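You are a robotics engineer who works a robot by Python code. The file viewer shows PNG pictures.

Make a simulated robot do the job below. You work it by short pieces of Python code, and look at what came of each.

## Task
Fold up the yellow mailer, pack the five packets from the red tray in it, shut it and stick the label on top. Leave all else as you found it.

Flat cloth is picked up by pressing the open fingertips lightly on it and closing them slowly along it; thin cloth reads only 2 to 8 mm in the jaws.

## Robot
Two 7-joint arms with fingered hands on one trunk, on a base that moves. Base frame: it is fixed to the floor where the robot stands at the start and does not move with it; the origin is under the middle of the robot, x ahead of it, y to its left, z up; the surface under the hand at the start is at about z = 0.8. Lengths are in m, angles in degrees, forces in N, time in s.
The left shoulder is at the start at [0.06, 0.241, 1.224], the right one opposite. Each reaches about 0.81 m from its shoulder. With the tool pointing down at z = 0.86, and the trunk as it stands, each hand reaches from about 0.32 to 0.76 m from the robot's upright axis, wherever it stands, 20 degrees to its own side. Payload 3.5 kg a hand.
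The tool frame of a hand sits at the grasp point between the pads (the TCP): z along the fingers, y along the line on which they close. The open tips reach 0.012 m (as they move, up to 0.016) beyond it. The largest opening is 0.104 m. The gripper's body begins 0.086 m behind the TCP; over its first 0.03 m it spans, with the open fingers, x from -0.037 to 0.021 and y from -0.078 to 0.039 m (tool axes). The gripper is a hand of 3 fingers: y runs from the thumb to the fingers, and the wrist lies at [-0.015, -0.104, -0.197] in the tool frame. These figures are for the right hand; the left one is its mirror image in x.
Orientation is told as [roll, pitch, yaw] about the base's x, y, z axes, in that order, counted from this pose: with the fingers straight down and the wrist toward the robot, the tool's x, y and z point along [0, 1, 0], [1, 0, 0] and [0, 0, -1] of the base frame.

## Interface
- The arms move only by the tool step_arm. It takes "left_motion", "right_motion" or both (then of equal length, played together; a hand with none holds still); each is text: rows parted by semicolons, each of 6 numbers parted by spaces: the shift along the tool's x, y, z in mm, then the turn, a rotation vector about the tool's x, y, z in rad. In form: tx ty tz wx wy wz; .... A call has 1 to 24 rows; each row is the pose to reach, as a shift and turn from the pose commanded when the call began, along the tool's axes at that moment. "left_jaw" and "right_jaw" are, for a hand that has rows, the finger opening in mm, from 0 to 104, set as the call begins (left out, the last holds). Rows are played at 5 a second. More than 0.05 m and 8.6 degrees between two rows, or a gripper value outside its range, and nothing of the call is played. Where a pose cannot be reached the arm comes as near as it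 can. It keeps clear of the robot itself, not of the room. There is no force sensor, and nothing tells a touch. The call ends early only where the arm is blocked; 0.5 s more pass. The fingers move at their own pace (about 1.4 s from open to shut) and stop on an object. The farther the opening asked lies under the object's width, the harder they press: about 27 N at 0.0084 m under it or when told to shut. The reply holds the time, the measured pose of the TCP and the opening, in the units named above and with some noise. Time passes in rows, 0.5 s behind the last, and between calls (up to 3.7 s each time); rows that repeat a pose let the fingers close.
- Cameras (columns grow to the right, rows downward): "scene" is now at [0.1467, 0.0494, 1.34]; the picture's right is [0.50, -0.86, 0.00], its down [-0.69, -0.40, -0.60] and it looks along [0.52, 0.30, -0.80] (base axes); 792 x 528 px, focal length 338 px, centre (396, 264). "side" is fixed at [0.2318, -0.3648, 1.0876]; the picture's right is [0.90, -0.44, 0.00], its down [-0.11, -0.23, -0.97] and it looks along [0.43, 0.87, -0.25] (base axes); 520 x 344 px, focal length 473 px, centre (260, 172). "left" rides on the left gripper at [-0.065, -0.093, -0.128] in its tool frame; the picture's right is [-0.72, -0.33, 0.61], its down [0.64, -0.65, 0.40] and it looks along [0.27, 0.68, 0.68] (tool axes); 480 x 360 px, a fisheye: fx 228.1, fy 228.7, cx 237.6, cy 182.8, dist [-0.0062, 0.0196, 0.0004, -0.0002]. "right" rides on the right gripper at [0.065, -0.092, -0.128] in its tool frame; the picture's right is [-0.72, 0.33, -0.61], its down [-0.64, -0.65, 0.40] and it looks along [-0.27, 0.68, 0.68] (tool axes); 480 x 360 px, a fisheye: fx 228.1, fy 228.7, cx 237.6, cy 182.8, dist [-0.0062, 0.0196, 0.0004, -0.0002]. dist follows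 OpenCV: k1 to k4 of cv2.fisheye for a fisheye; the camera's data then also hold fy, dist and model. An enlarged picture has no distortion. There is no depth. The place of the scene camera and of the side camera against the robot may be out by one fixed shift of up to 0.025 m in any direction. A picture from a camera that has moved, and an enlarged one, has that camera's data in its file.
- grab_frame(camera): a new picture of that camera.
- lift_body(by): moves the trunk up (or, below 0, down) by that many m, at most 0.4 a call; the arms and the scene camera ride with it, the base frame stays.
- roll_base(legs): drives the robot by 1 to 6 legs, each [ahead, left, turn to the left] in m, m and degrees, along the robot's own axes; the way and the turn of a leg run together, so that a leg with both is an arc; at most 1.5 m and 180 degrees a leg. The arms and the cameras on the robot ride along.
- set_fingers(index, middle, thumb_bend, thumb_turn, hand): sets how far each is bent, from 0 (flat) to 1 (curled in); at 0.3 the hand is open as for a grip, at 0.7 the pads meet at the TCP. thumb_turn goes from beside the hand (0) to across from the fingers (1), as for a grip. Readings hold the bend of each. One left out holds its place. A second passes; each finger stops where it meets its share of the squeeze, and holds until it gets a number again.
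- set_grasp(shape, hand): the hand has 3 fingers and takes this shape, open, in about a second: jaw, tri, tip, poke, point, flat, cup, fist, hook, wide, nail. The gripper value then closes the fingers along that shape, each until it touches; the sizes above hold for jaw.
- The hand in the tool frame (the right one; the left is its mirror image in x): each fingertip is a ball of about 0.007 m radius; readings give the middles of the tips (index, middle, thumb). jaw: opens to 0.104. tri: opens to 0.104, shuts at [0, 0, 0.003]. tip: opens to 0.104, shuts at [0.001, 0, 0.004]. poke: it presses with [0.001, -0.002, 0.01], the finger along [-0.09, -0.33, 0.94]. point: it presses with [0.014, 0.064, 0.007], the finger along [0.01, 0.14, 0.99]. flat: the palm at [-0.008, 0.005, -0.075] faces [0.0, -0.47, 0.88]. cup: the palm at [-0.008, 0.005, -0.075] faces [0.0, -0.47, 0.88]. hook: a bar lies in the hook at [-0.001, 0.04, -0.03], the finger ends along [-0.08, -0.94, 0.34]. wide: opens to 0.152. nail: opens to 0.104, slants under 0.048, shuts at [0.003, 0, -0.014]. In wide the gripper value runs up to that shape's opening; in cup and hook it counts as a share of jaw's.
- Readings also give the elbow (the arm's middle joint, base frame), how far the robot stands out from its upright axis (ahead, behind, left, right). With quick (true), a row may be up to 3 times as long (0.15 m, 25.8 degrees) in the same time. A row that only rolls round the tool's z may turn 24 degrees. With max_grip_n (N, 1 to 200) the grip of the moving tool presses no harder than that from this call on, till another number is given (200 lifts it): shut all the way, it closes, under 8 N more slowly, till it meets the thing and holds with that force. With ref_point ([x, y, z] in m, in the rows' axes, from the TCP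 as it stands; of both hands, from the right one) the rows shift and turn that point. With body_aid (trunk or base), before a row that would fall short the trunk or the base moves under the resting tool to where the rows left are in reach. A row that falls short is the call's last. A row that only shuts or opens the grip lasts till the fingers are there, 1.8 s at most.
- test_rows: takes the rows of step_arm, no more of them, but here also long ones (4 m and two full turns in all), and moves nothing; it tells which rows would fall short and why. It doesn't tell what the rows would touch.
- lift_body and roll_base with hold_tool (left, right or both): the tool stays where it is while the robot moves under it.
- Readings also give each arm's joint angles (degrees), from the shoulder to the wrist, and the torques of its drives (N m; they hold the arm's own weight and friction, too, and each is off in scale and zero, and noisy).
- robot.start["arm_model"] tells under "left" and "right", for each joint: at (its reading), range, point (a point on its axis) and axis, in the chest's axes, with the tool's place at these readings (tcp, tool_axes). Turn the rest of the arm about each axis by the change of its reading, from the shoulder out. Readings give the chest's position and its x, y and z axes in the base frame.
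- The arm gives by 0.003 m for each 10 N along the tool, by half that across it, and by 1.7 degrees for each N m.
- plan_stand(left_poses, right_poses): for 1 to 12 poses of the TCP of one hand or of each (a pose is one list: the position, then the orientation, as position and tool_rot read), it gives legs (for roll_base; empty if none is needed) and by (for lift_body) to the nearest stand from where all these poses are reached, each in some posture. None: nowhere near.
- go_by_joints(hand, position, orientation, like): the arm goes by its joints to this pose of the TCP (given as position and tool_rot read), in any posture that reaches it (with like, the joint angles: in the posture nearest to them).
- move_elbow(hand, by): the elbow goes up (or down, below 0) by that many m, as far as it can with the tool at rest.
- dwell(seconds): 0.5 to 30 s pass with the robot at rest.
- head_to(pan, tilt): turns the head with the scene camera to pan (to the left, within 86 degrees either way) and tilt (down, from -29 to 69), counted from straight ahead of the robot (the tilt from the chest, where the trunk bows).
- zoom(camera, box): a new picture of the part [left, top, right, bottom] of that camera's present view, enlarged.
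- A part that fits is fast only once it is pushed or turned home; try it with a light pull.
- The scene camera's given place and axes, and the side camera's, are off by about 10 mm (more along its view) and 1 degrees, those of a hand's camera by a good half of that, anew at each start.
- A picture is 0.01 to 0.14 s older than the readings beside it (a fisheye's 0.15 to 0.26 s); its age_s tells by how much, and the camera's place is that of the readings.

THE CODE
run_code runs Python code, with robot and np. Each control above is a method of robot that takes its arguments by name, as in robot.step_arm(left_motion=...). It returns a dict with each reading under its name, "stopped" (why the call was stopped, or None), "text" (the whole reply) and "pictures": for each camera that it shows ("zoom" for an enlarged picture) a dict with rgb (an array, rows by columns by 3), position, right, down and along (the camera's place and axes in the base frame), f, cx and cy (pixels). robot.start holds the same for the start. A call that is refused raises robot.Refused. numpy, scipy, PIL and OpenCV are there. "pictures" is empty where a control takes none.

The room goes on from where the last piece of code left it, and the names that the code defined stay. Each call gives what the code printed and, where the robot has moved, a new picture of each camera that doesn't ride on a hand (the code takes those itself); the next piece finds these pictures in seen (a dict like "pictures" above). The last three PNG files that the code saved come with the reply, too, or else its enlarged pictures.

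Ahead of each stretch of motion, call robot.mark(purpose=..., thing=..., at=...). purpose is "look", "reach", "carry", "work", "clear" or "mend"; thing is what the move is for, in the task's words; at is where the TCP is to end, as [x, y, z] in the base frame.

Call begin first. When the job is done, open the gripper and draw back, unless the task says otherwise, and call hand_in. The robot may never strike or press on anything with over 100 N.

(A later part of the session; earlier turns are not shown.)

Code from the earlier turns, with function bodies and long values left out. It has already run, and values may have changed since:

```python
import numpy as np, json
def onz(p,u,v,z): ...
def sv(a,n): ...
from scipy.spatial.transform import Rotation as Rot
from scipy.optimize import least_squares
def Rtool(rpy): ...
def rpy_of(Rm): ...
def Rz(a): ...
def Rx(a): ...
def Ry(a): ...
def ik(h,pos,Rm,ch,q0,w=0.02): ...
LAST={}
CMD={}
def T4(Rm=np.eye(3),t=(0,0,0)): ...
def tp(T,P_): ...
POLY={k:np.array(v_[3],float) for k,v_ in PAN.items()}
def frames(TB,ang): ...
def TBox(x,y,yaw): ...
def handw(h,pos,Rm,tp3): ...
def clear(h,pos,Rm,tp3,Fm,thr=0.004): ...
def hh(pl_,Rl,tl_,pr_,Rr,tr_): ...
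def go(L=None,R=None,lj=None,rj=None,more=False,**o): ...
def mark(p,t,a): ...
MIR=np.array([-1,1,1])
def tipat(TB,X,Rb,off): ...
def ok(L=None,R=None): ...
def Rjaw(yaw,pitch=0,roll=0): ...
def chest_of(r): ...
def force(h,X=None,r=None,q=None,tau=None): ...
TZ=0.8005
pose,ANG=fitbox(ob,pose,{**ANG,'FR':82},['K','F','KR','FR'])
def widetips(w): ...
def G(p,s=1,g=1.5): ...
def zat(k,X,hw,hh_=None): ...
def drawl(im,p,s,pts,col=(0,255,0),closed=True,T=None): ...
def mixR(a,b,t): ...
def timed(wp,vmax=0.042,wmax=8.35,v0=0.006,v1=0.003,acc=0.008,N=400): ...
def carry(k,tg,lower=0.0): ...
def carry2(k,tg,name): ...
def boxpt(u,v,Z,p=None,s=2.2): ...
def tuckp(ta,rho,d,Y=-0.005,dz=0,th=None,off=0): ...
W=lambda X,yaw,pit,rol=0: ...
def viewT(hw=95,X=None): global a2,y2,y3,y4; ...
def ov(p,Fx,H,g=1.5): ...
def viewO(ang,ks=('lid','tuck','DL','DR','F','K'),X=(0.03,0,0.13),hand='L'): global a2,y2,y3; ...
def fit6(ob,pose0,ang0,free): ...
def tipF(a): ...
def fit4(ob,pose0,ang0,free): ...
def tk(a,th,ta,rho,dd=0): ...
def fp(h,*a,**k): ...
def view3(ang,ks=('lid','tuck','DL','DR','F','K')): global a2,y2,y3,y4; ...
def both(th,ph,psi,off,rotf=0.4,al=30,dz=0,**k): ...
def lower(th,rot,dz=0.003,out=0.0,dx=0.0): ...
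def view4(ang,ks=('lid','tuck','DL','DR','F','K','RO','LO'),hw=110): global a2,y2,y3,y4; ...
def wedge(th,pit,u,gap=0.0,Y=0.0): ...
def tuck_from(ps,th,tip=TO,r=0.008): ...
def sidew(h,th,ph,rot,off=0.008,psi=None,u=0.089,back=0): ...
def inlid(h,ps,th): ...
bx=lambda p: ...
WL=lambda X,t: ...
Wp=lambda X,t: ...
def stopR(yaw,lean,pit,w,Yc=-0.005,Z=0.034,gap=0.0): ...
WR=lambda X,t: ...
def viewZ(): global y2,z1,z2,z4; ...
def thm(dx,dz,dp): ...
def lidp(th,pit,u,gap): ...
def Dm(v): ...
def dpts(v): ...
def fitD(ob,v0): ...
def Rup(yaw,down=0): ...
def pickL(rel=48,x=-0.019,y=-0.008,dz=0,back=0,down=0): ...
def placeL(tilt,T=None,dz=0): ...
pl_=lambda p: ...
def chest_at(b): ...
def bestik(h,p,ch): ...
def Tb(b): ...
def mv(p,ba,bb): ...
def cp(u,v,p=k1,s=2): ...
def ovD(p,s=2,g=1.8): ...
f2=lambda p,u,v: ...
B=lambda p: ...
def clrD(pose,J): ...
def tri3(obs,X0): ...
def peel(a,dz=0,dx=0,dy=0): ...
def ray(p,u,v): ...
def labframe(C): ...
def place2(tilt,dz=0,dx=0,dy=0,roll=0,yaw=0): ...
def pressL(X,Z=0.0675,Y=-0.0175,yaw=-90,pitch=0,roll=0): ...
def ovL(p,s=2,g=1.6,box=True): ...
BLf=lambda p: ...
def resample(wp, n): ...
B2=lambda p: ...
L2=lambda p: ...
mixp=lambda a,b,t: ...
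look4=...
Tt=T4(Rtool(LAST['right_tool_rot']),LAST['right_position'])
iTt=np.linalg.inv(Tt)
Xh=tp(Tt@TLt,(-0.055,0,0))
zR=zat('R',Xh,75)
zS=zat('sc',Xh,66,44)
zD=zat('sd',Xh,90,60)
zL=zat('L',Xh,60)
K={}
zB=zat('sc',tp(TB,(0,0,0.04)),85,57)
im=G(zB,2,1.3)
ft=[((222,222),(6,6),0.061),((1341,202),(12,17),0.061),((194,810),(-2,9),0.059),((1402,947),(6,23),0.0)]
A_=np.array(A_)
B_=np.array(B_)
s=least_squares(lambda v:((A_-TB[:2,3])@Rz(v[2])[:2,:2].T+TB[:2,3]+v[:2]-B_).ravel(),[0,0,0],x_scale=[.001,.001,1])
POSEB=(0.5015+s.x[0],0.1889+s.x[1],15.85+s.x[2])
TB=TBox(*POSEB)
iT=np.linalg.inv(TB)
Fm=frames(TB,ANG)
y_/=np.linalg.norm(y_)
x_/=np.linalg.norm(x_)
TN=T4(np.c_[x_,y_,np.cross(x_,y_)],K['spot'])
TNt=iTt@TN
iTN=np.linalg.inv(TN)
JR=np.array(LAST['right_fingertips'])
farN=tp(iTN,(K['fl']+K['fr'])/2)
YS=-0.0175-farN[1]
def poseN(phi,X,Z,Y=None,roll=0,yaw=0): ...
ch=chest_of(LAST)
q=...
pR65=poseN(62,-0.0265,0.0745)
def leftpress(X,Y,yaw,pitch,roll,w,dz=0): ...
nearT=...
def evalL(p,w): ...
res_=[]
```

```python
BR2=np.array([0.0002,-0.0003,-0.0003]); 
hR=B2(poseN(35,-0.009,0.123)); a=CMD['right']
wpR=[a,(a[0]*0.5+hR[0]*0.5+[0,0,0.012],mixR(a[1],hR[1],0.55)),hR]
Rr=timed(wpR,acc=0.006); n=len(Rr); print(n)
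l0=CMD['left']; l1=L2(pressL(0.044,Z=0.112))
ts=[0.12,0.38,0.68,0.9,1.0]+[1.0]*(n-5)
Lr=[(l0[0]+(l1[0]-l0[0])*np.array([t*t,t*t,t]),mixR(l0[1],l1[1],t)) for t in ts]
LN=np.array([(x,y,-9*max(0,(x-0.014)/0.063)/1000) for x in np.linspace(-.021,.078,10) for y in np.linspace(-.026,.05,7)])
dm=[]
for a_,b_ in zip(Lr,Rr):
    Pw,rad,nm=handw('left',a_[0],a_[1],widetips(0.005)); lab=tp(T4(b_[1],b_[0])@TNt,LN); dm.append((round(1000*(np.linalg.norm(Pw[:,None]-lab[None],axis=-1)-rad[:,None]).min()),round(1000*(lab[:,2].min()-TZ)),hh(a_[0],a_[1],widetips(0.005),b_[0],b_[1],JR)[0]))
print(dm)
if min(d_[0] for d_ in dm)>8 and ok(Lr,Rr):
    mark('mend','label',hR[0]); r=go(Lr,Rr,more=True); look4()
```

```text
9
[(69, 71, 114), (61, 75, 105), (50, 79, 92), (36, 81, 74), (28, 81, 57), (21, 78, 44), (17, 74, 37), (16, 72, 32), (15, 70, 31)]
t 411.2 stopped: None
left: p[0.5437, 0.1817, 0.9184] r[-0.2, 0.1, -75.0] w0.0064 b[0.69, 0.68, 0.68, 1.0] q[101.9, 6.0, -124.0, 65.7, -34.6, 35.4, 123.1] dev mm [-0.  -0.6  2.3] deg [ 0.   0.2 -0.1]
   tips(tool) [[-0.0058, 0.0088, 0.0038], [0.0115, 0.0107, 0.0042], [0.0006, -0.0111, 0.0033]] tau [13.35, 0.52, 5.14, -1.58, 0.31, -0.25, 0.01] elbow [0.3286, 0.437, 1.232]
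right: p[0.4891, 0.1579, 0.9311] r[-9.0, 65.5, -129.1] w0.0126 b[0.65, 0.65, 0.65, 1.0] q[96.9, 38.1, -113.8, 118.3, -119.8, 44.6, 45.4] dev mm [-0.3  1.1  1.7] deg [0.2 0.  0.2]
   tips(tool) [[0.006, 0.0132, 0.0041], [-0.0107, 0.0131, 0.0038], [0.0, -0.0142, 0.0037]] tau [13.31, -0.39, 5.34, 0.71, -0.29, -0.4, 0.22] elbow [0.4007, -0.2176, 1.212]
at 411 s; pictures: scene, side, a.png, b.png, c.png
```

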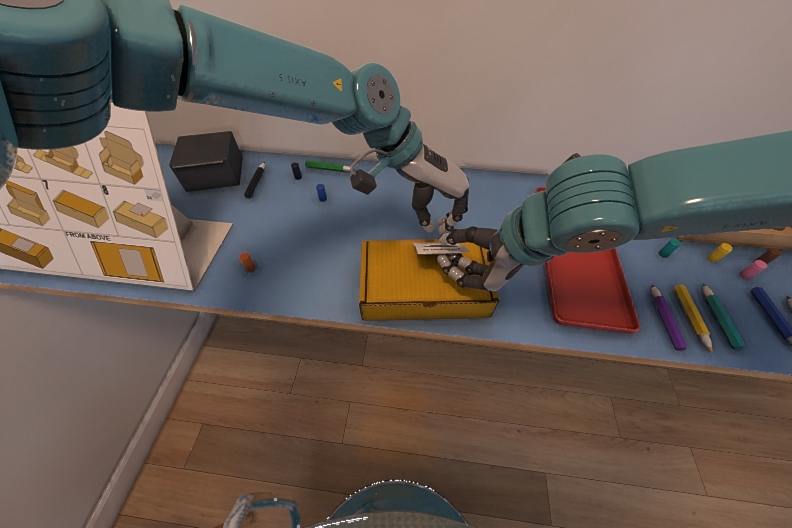

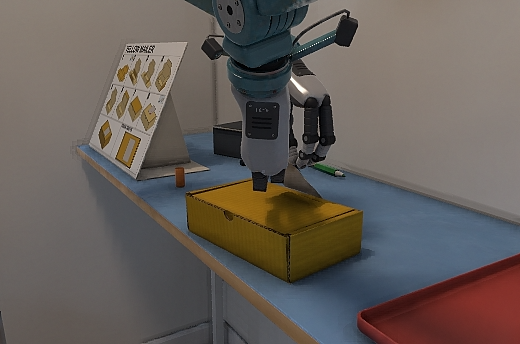

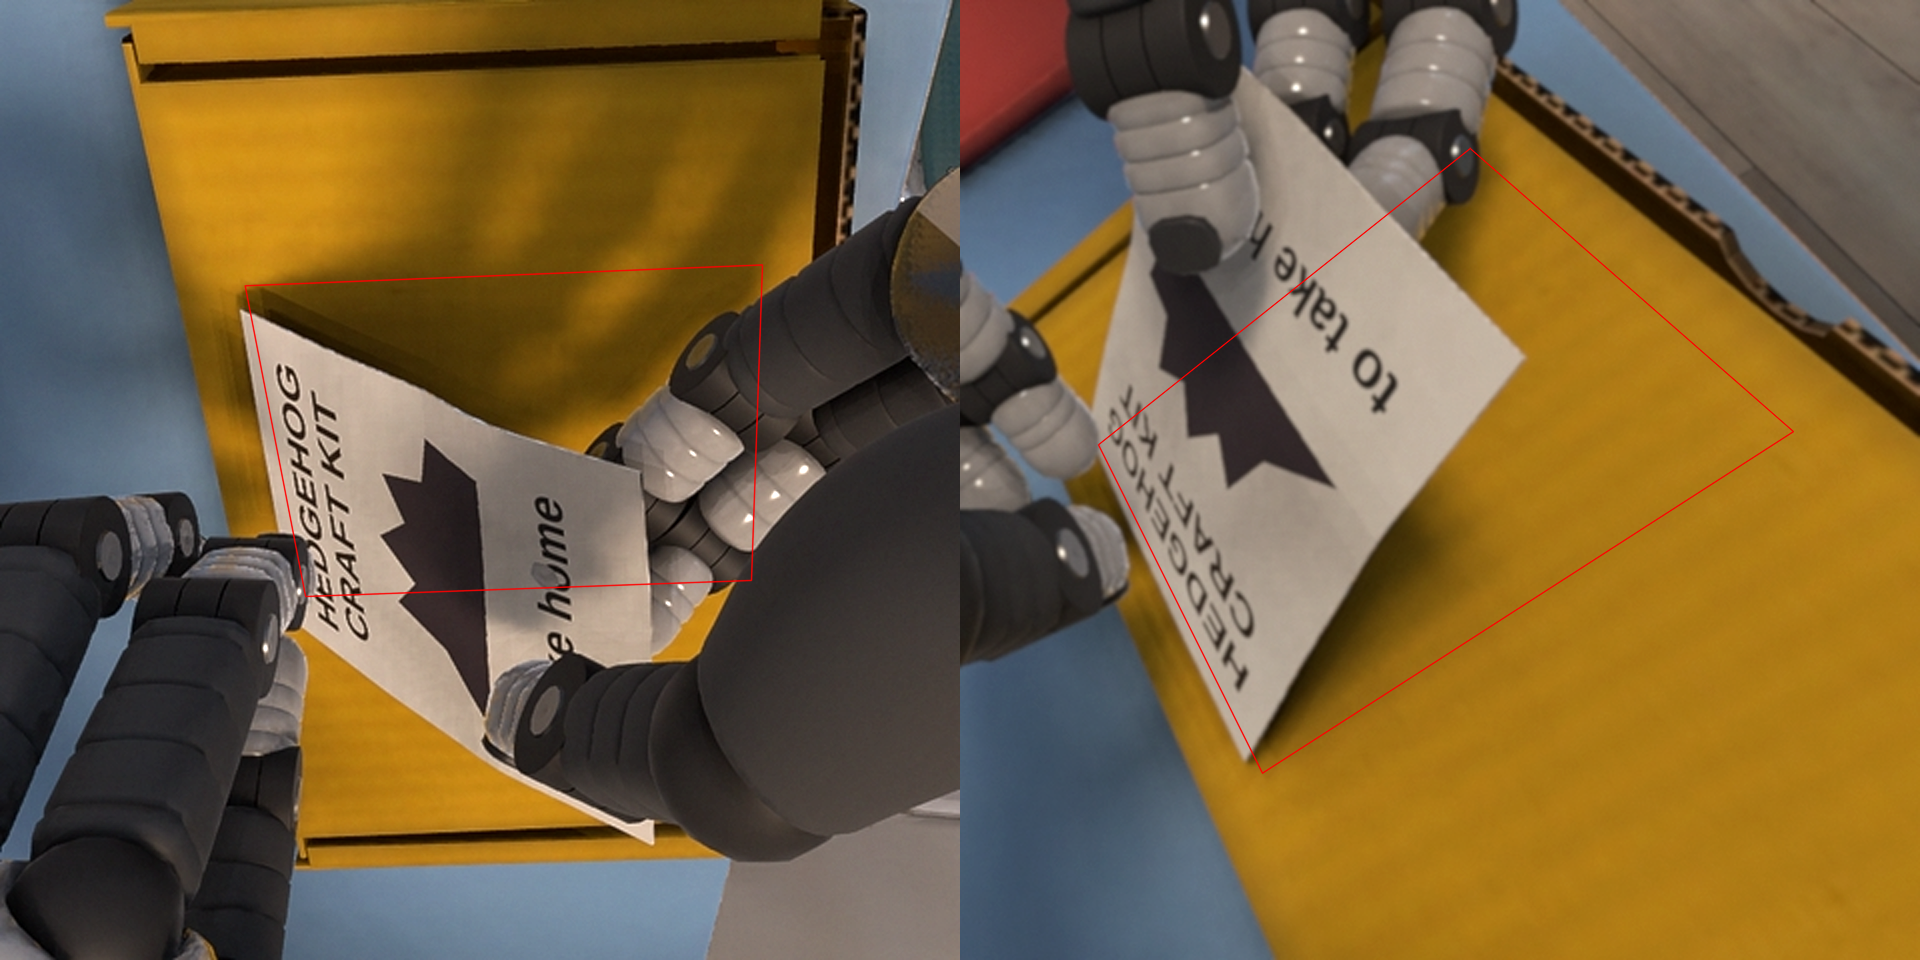

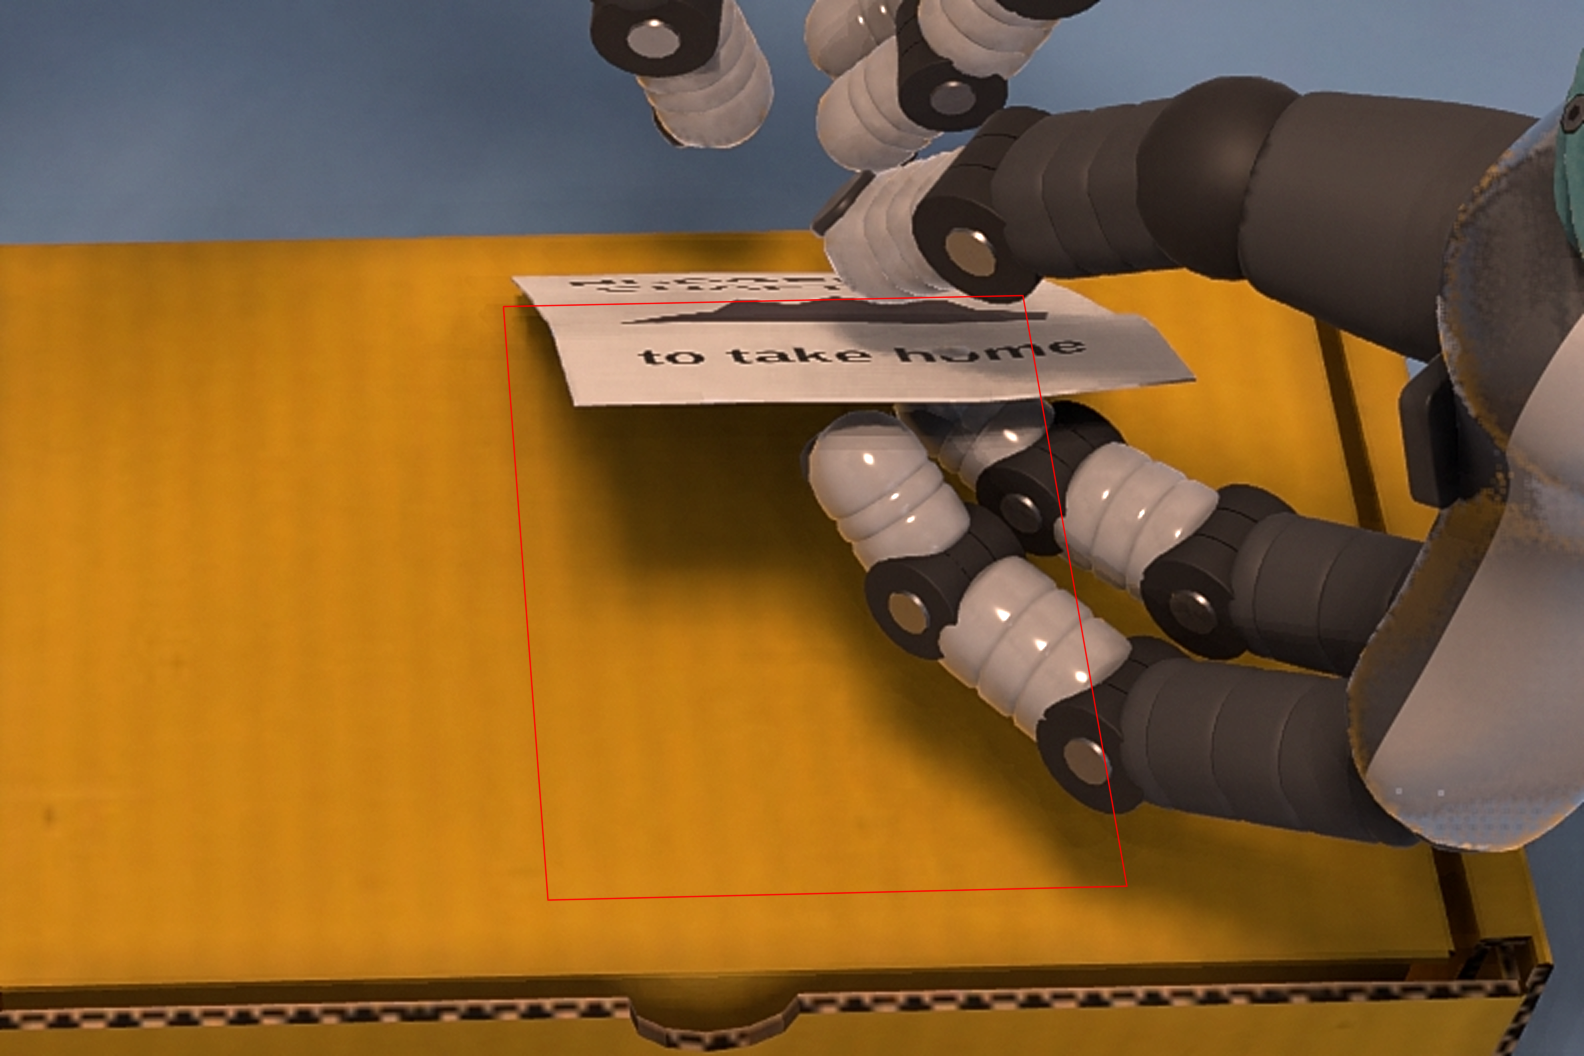

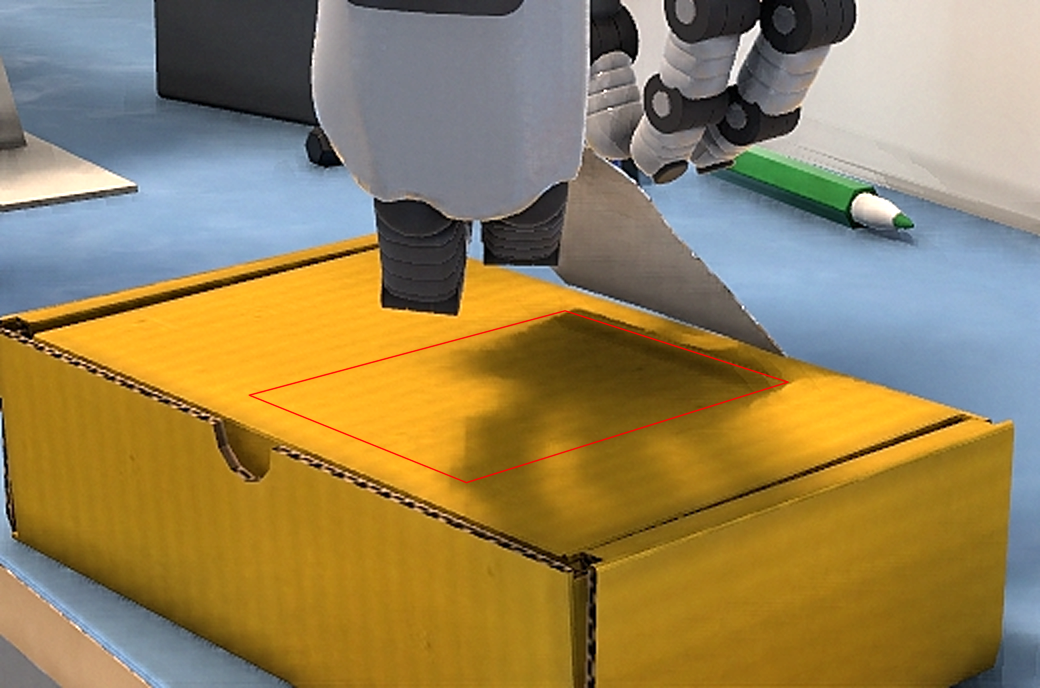

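```python
Tt=T4(Rtool(LAST['right_tool_rot']),LAST['right_position'])
for n,ob in(('fl',[f2(zS,513,277),f2(zL,286,760)]),('fr',[f2(zR,240,310),f2(zD,789,357)])):
    X,res=tri3(ob,tp(TB,(0.05,0,0.07))); print(n,np.round(tp(iT,X)*1000,1),res)
print('spot',np.round((iT@Tt@TNt)[:3,3]*1000,1))
def arc(al,phi,dz=0): 
    return B2(poseN(phi,-0.0095-0.033*(np.cos(np.radians(al))-np.cos(np.radians(43))),0.1135-0.033*(np.sin(np.radians(43))-np.sin(np.radians(al)))+dz))
Rr=[arc(43,35,0.006),arc(43,35),arc(32,35.5),arc(19,36.5),arc(8,37.5,-0.0005),arc(1,38,-0.0015),arc(0,38,-0.002),arc(0,38,-0.002),arc(0,38,-0.002)]
BL2=np.array([-0.0003,0.0005,0.0])
Lr=[L2(pressL(X,Z=Z,pitch=1.0)) for X,Z in((0.0435,0.110),(0.042,0.103),(0.039,0.093),(0.036,0.082),(0.0345,0.073),(0.034,0.067),(0.034,0.0635),(0.034,0.062),(0.034,0.062))]
print([hh(a_[0],a_[1],widetips(0.005),b_[0],b_[1],JR)[0] for a_,b_ in zip(Lr,Rr)])
if ok(Lr,Rr):
    mark('mend','label',Lr[-1][0]); r=go(Lr,Rr,more=True); print(force('left'),force('right')); look4()
    print(np.round(tp(iT@T4(Rtool(LAST['left_tool_rot']),LAST['left_position']),np.array(LAST['left_fingertips']))*1000,1))
```

```text
fl [47.5 19.7 68.7] [-0.1  0.1 -0.1 -0.1]
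fr [ 49.5 -53.6  66.2] [-0.8 -0.9 -1.3 -0.2]
spot [ -8.9 -28.  124.4]
[31, 30, 30, 30, 30, 29, 29, 29, 29]
t 413.3 stopped: None
left: p[0.5345, 0.1807, 0.8725] r[-0.1, -1.0, -74.8] w0.0066 b[0.69, 0.68, 0.67, 1.0] q[96.0, 5.9, -124.2, 64.1, -35.5, 31.7, 119.9] dev mm [-0.3  1.   6.4] deg [-0.   0.1  0.1]
   tips(tool) [[-0.0058, 0.0088, 0.0038], [0.0115, 0.0107, 0.0042], [-0.0013, -0.011, 0.0033]] tau [9.52, -0.76, 2.01, -0.07, -0.24, -0.12, -0.07] elbow [0.3253, 0.4332, 1.2041]
right: p[0.4798, 0.1564, 0.8971] r[-12.4, 63.3, -132.4] w0.0127 b[0.65, 0.65, 0.65, 1.0] q[93.3, 36.8, -115.7, 115.7, -121.1, 42.3, 45.6] dev mm [-0.9  2.   1.3] deg [ 0.2 -0.3 -0.1]
   tips(tool) [[0.006, 0.0132, 0.0041], [-0.0107, 0.0131, 0.0038], [0.0, -0.0142, 0.0037]] tau [13.81, -0.27, 5.45, 1.69, -0.19, -0.56, 0.03] elbow [0.4034, -0.2098, 1.1928]
[-1.2  2.4 11.4] [ 1.6 -0.  -0.1]
[[ 27.1 -24.7  68.4]
 [ 44.4 -26.6  68. ]
 [ 31.5  -4.9  68.5]]
at 413 s; pictures: scene, side, a.png, b.png, c.png
```

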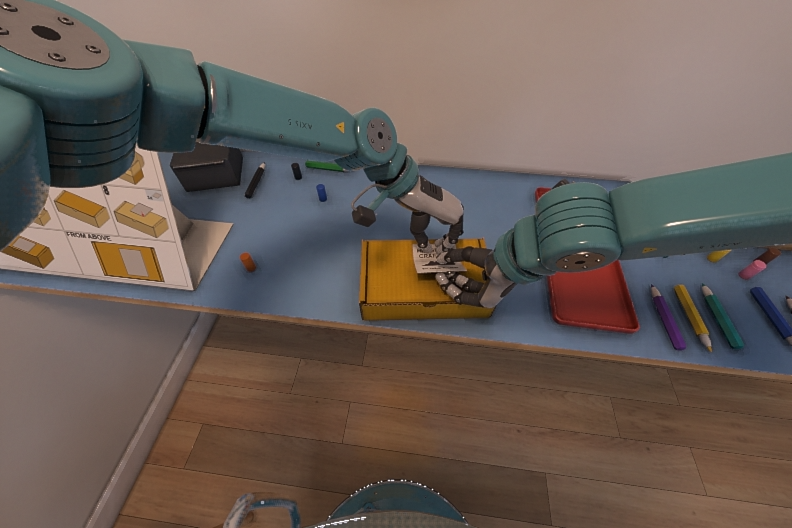

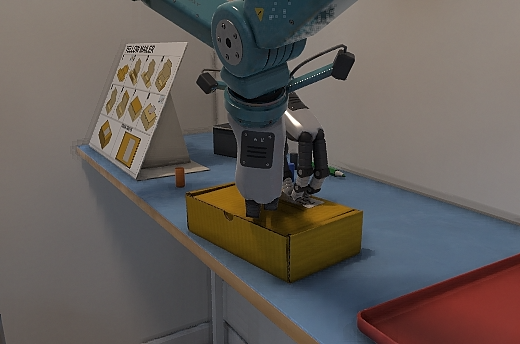

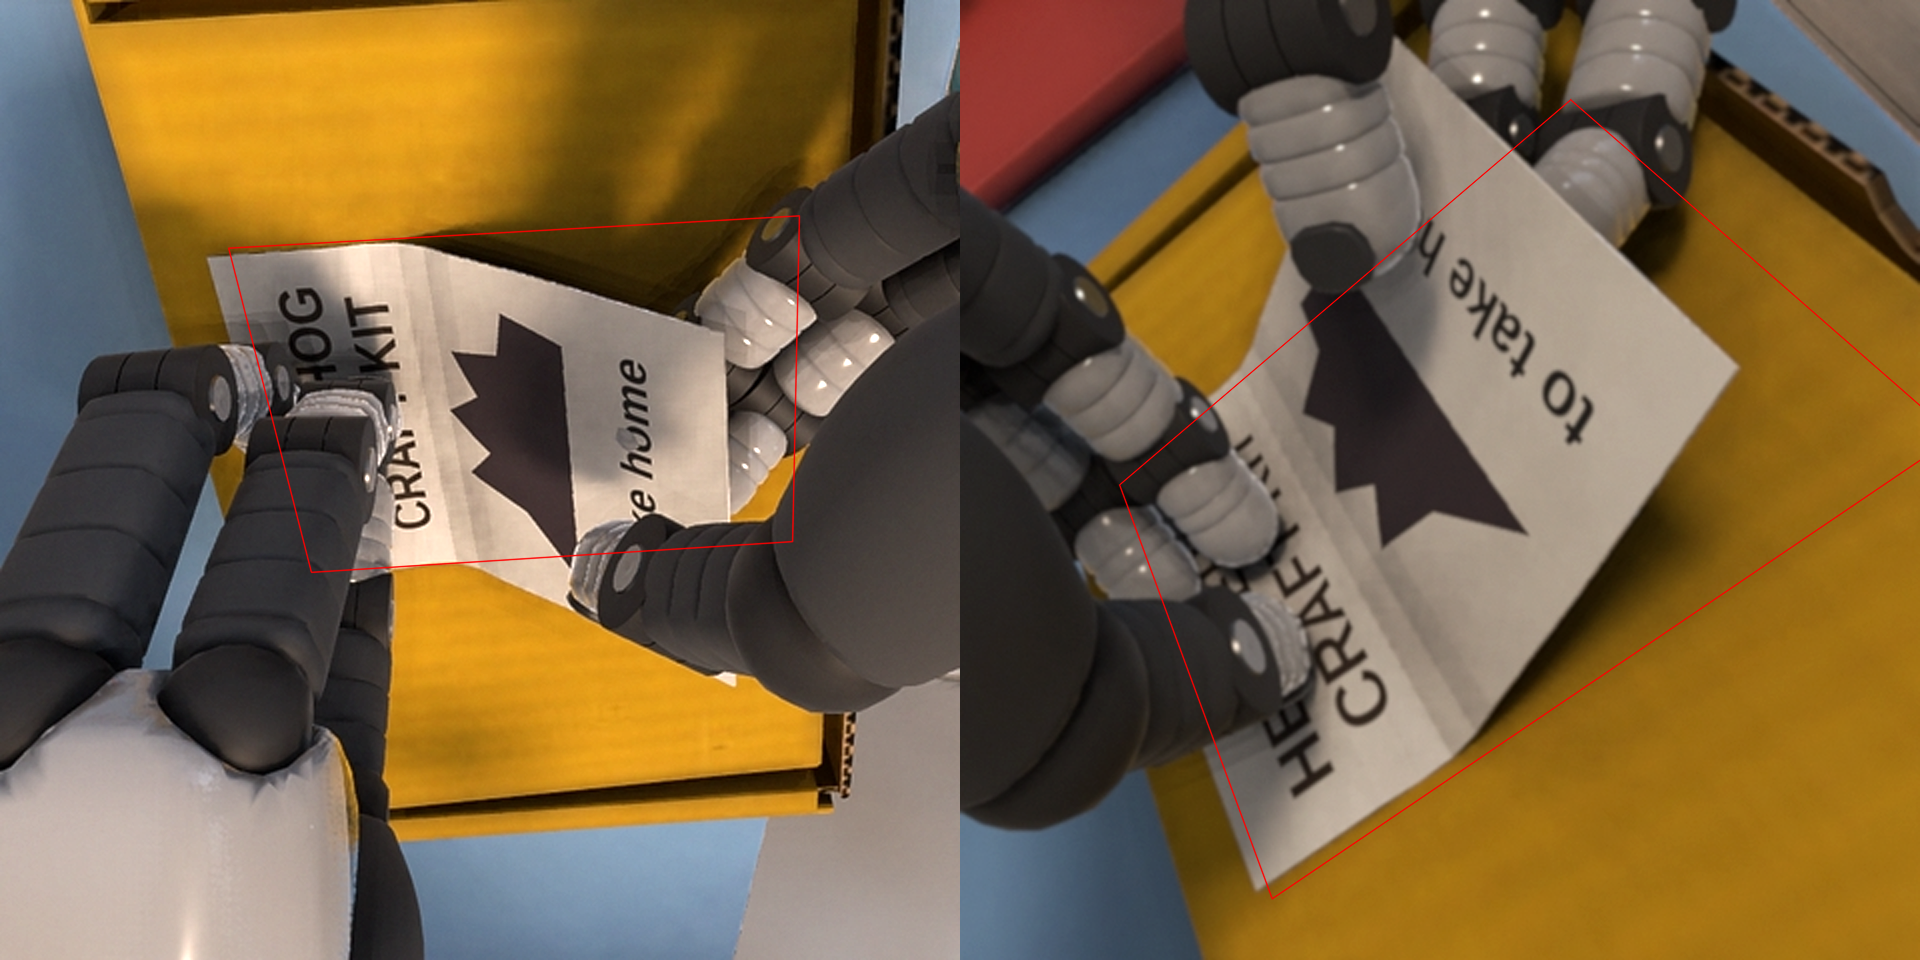

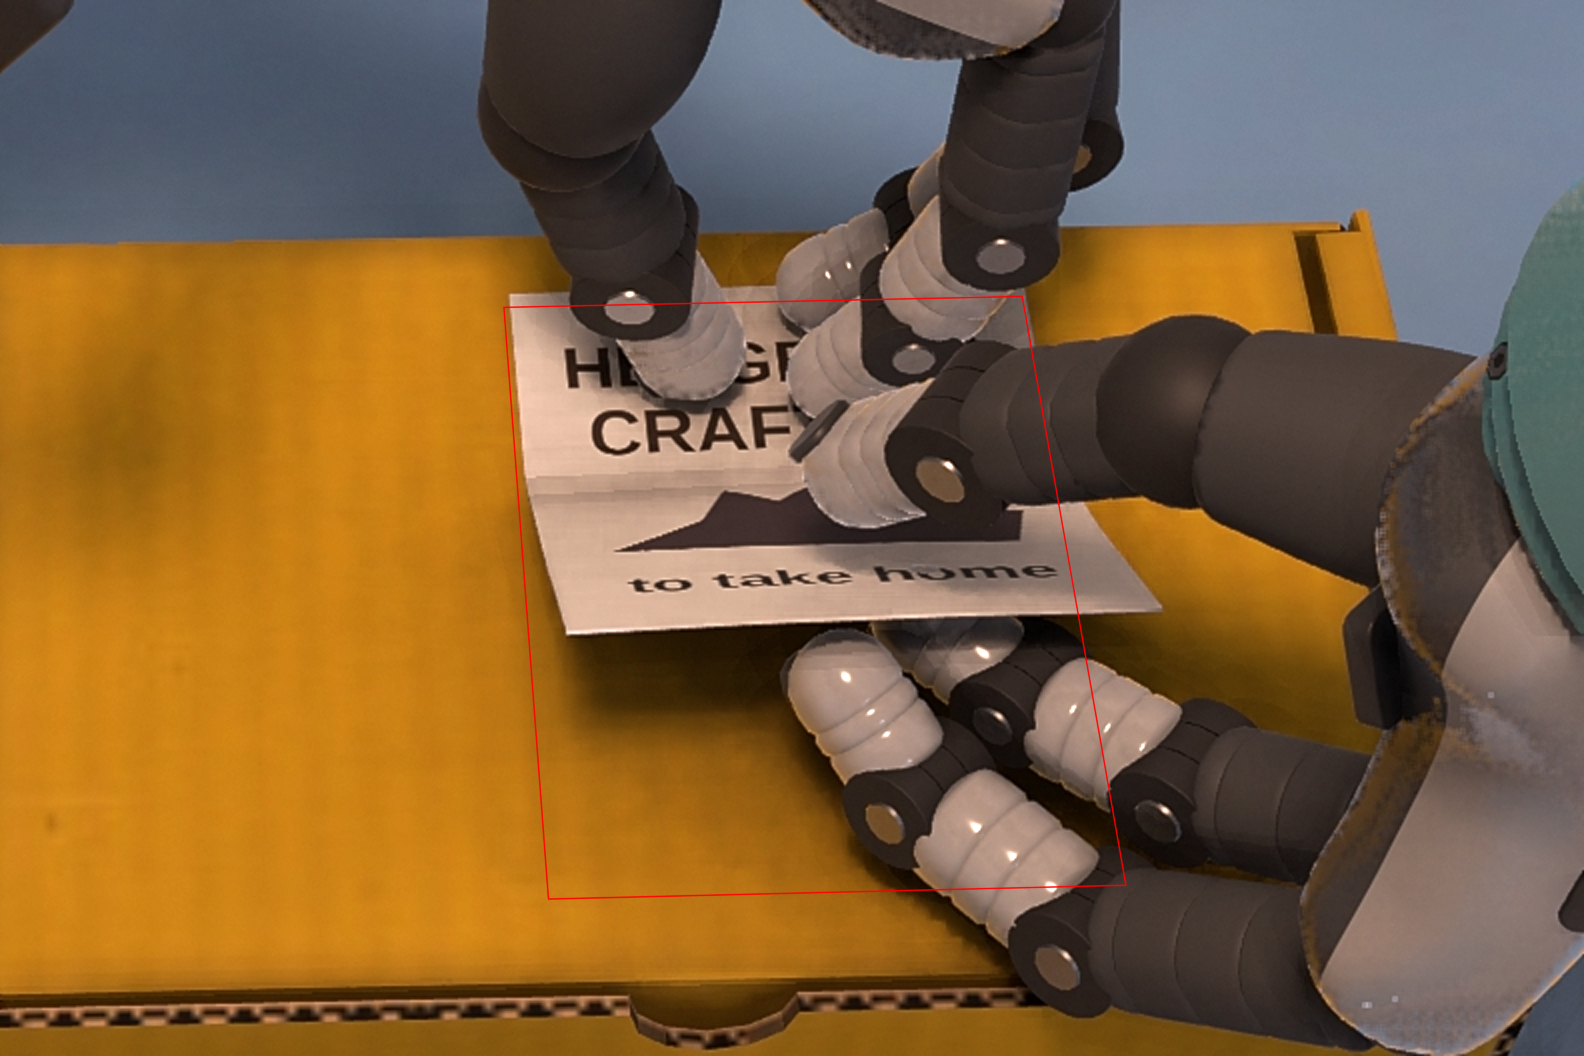

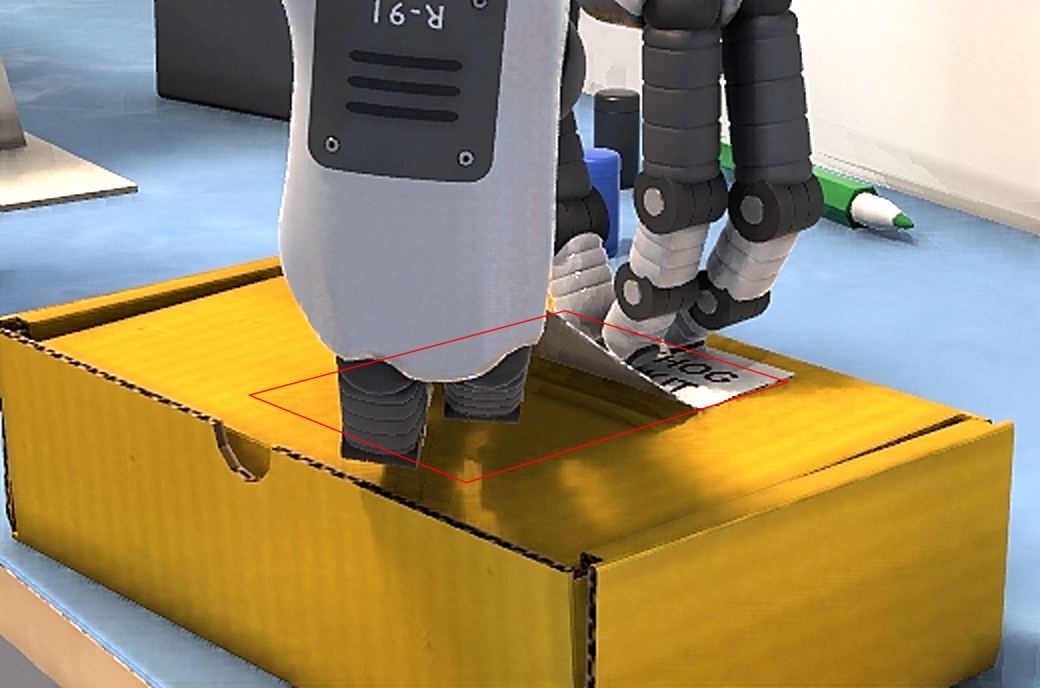

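```python
BR2=np.array([0.0007,-0.0015,-0.001])
def fold(be,phi,dx=0,dz=0):
    return B2(poseN(phi,0.0185-0.0333*np.cos(np.radians(be))-0.0135*np.cos(np.radians(phi))+dx,0.0612+0.0333*np.sin(np.radians(be))+0.0135*np.sin(np.radians(phi))+dz))
Rr=[fold(38,38),fold(37,39),fold(33,42),fold(26,47,-0.0003),fold(17,53,-0.0006),fold(9,58,-0.001),fold(3,61,-0.001),fold(1,62,-0.001)]
print(np.round((Rr[0][0]-CMD['right'][0])*1000,1))
Lr=[L2(pressL(0.034,Z=0.0615,pitch=0.5))]*len(Rr)
print([hh(a_[0]+[0,0,0.006],a_[1],widetips(0.042),b_[0],b_[1],JR)[0] for a_,b_ in zip(Lr,Rr)], clear('right',Rr[-1][0]-BR2,Rr[-1][1],JR,Fm,0.006))
if ok(Lr,Rr):
    mark('work','label',Rr[-1][0]); r=go(Lr,Rr,lj=42,more=True); print(force('left'),force('right')); look4()
    print(np.round(tp(iT@T4(Rtool(LAST['left_tool_rot']),LAST['left_position']),np.array(LAST['left_fingertips']))*1000,1))
    print(np.round(tp(iT@T4(Rtool(LAST['right_tool_rot']),LAST['right_position']),np.array(LAST['right_fingertips']))*1000,1))
```

```text
[ 0.5 -1.2  0.3]
[32, 32, 31, 29, 26, 22, 19, 18] ['lid/index:3']
t 416.1 stopped: None
left: p[0.5372, 0.1796, 0.8722] r[0.3, -0.7, -74.7] w0.0421 b[0.54, 0.53, 0.54, 1.0] q[95.9, 5.3, -124.7, 63.5, -35.7, 31.4, 120.3] dev mm [ 2.4 -0.1  6.6] deg [-0.1 -0.3  0.2]
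   tips(tool) [[-0.0058, 0.0285, 0.0043], [0.0102, 0.0293, 0.0046], [-0.0004, -0.0305, 0.0033]] tau [8.4, 0.24, 0.77, -0.31, -0.5, 0.26, -0.19] elbow [0.328, 0.4328, 1.2044]
right: p[0.4806, 0.1538, 0.8831] r[-29.3, 41.1, -146.0] w0.0118 b[0.65, 0.65, 0.65, 1.0] q[92.9, 30.9, -111.5, 95.7, -74.8, 52.6, 14.0] dev mm [-0.2  0.7  0.7] deg [-0.  -0.1 -0.1]
   tips(tool) [[0.006, 0.0132, 0.0041], [-0.0107, 0.0131, 0.0038], [0.0, -0.0142, 0.0037]] tau [14.52, -0.31, 5.77, 0.8, 0.21, -0.2, 0.15] elbow [0.4125, -0.1818, 1.1957]
[-0.6  0.3 13.3] [ 0.7 -0.7  1.6]
[[ 29.5 -46.2  67.7]
 [ 45.5 -46.9  67.5]
 [ 34.7  12.8  68. ]]
[[-30.5 -32.7  69. ]
 [-40.4 -20.8  75.4]
 [-14.7 -21.9  89.5]]
at 416 s; pictures: scene, side, a.png, b.png, c.png
```

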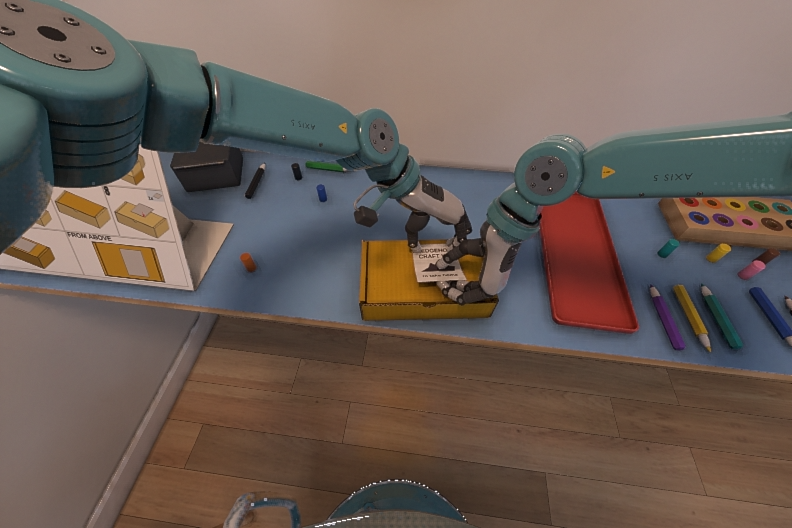

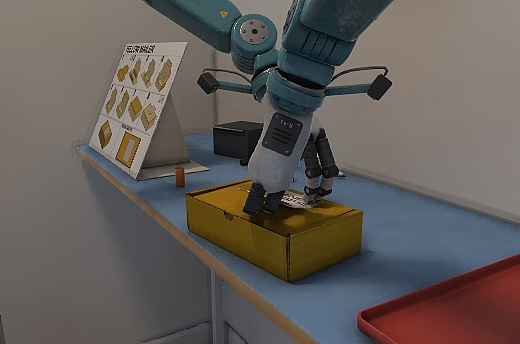

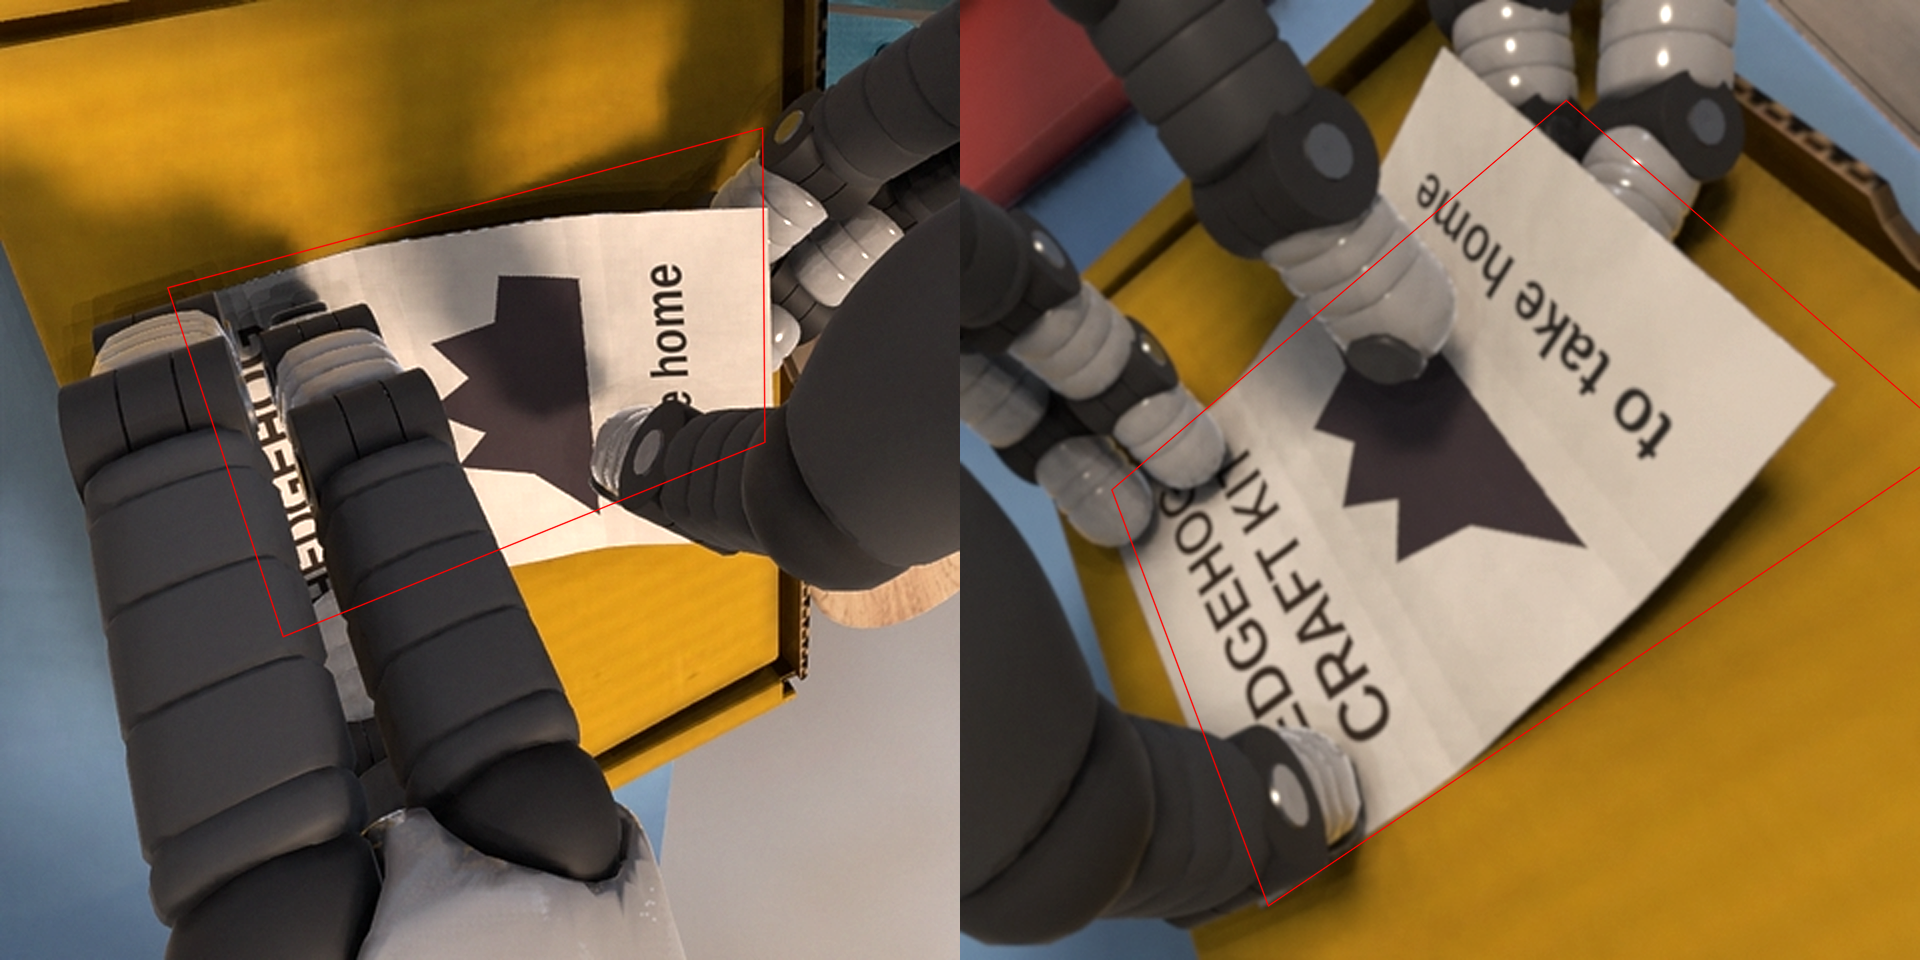

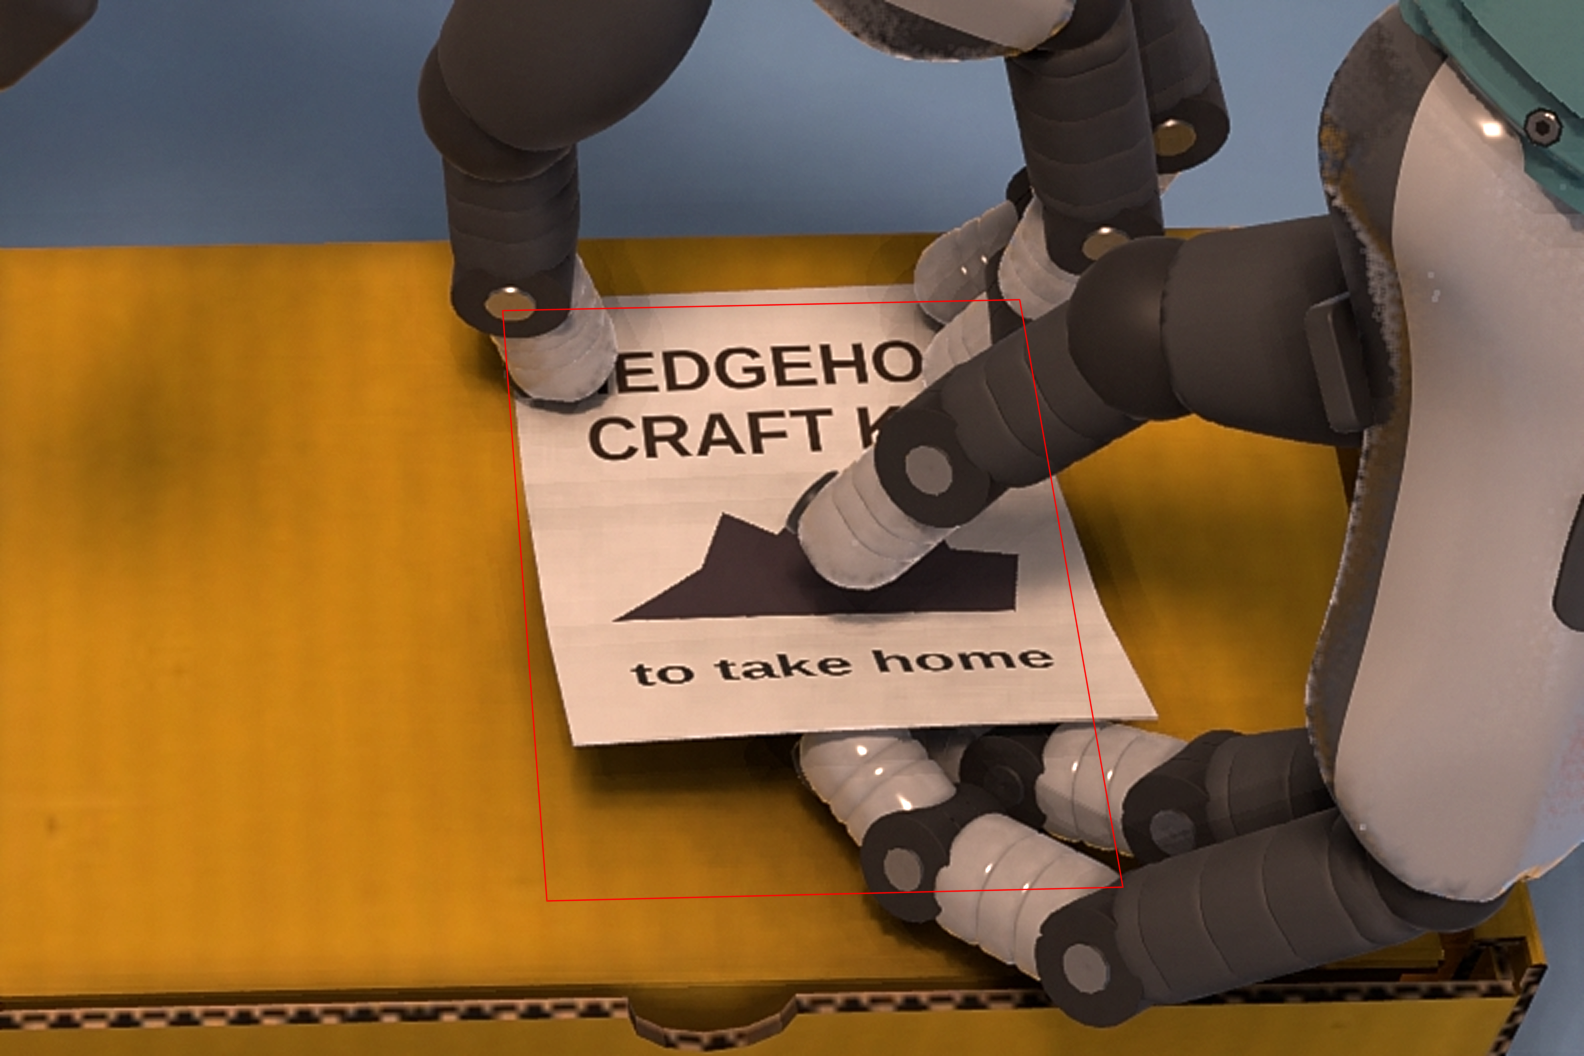

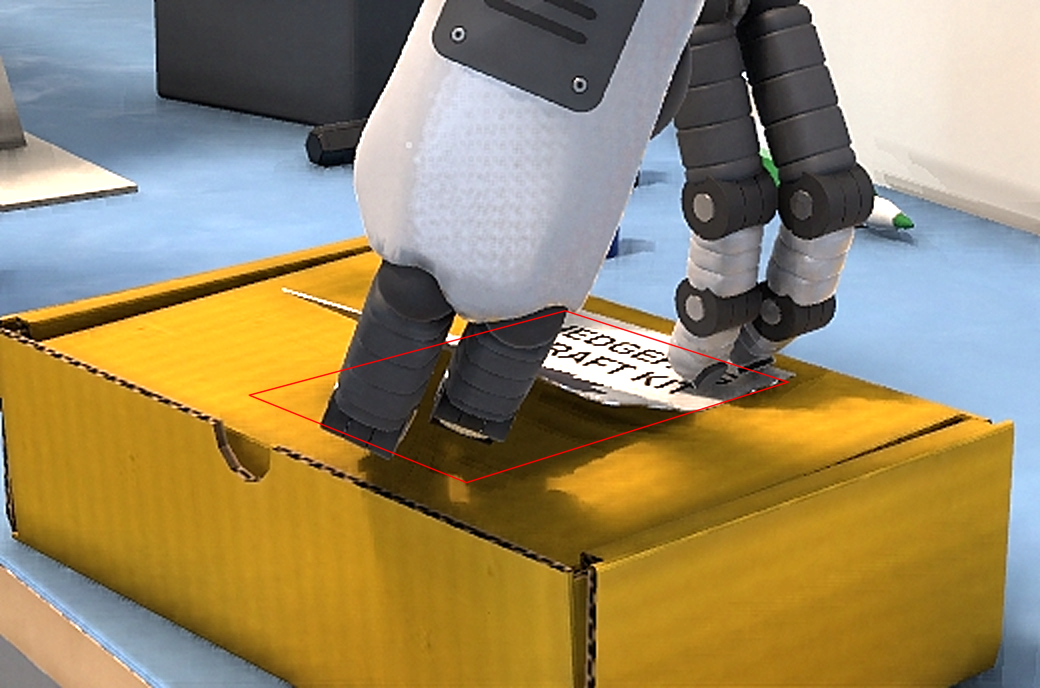

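```python
K={}
for n,ob in(('nl',[f2(zS,575,746),f2(zL,874,385),f2(zD,283,290)]),('nr',[f2(zS,1158,716),f2(zR,767,208),f2(zL,484,47)]),('hog',[f2(zS,613,621),f2(zR,599,514),f2(zL,627,548)]),('hogr',[f2(zS,1016,610),f2(zR,580,279)]),('spikeL',[f2(zS,723,513),f2(zL,438,562)])):
    X,res=tri3(ob,tp(TB,(0,0,0.07))); K[n]=X; print(n,np.round(tp(iT,X)*1000,1),res)
y_=K['nl']-K['nr']; y_/=np.linalg.norm(y_); x_=K['hog']-K['nl']; x_-=y_*(x_@y_); x_/=np.linalg.norm(x_)
TN2=T4(np.c_[x_,y_,np.cross(x_,y_)],K['nr']); print(np.round(Rot.from_matrix((iT@TN2)[:3,:3]).as_euler('ZYX',degrees=True),1))
Tt=T4(Rtool(LAST['right_tool_rot']),LAST['right_position']); print(np.round(tp(np.linalg.inv(TN2)@Tt,np.array(LAST['right_fingertips']))*1000,1))
z3=zat('sc',tp(TB,(-0.035,-0.03,0.075)),27,18); z4=zat('sd',tp(TB,(-0.025,-0.03,0.07)),45,30); sv(G(z3,2,1.5),'b.png'); sv(G(z4,3,2.0),'c.png')
```

```text
nl [-44.6  18.   84.8] [-0.4  0.1 -0.5 -0.2 -0.4  0.2]
nr [-41.  -56.2  84.9] [-2.  -0.9  2.2 -2.2 -1.   1.5]
hog [-12.9  10.5  69.5] [-1.1 -1.   2.3 -2.3 -1.3  1.4]
hogr [-12.2 -43.7  70.2] [-1.9 -1.6  0.9 -2. ]
spikeL [ 8.8 -7.9 62.6] [-0.2  0.3 -0.3 -0.1]
[ 2.8 26.  -0.1]
[[17.4 23.  -9.1]
 [ 6.2 35.3 -7.4]
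 [23.1 32.9 16.5]]
at 416 s; pictures: b.png, c.png
```

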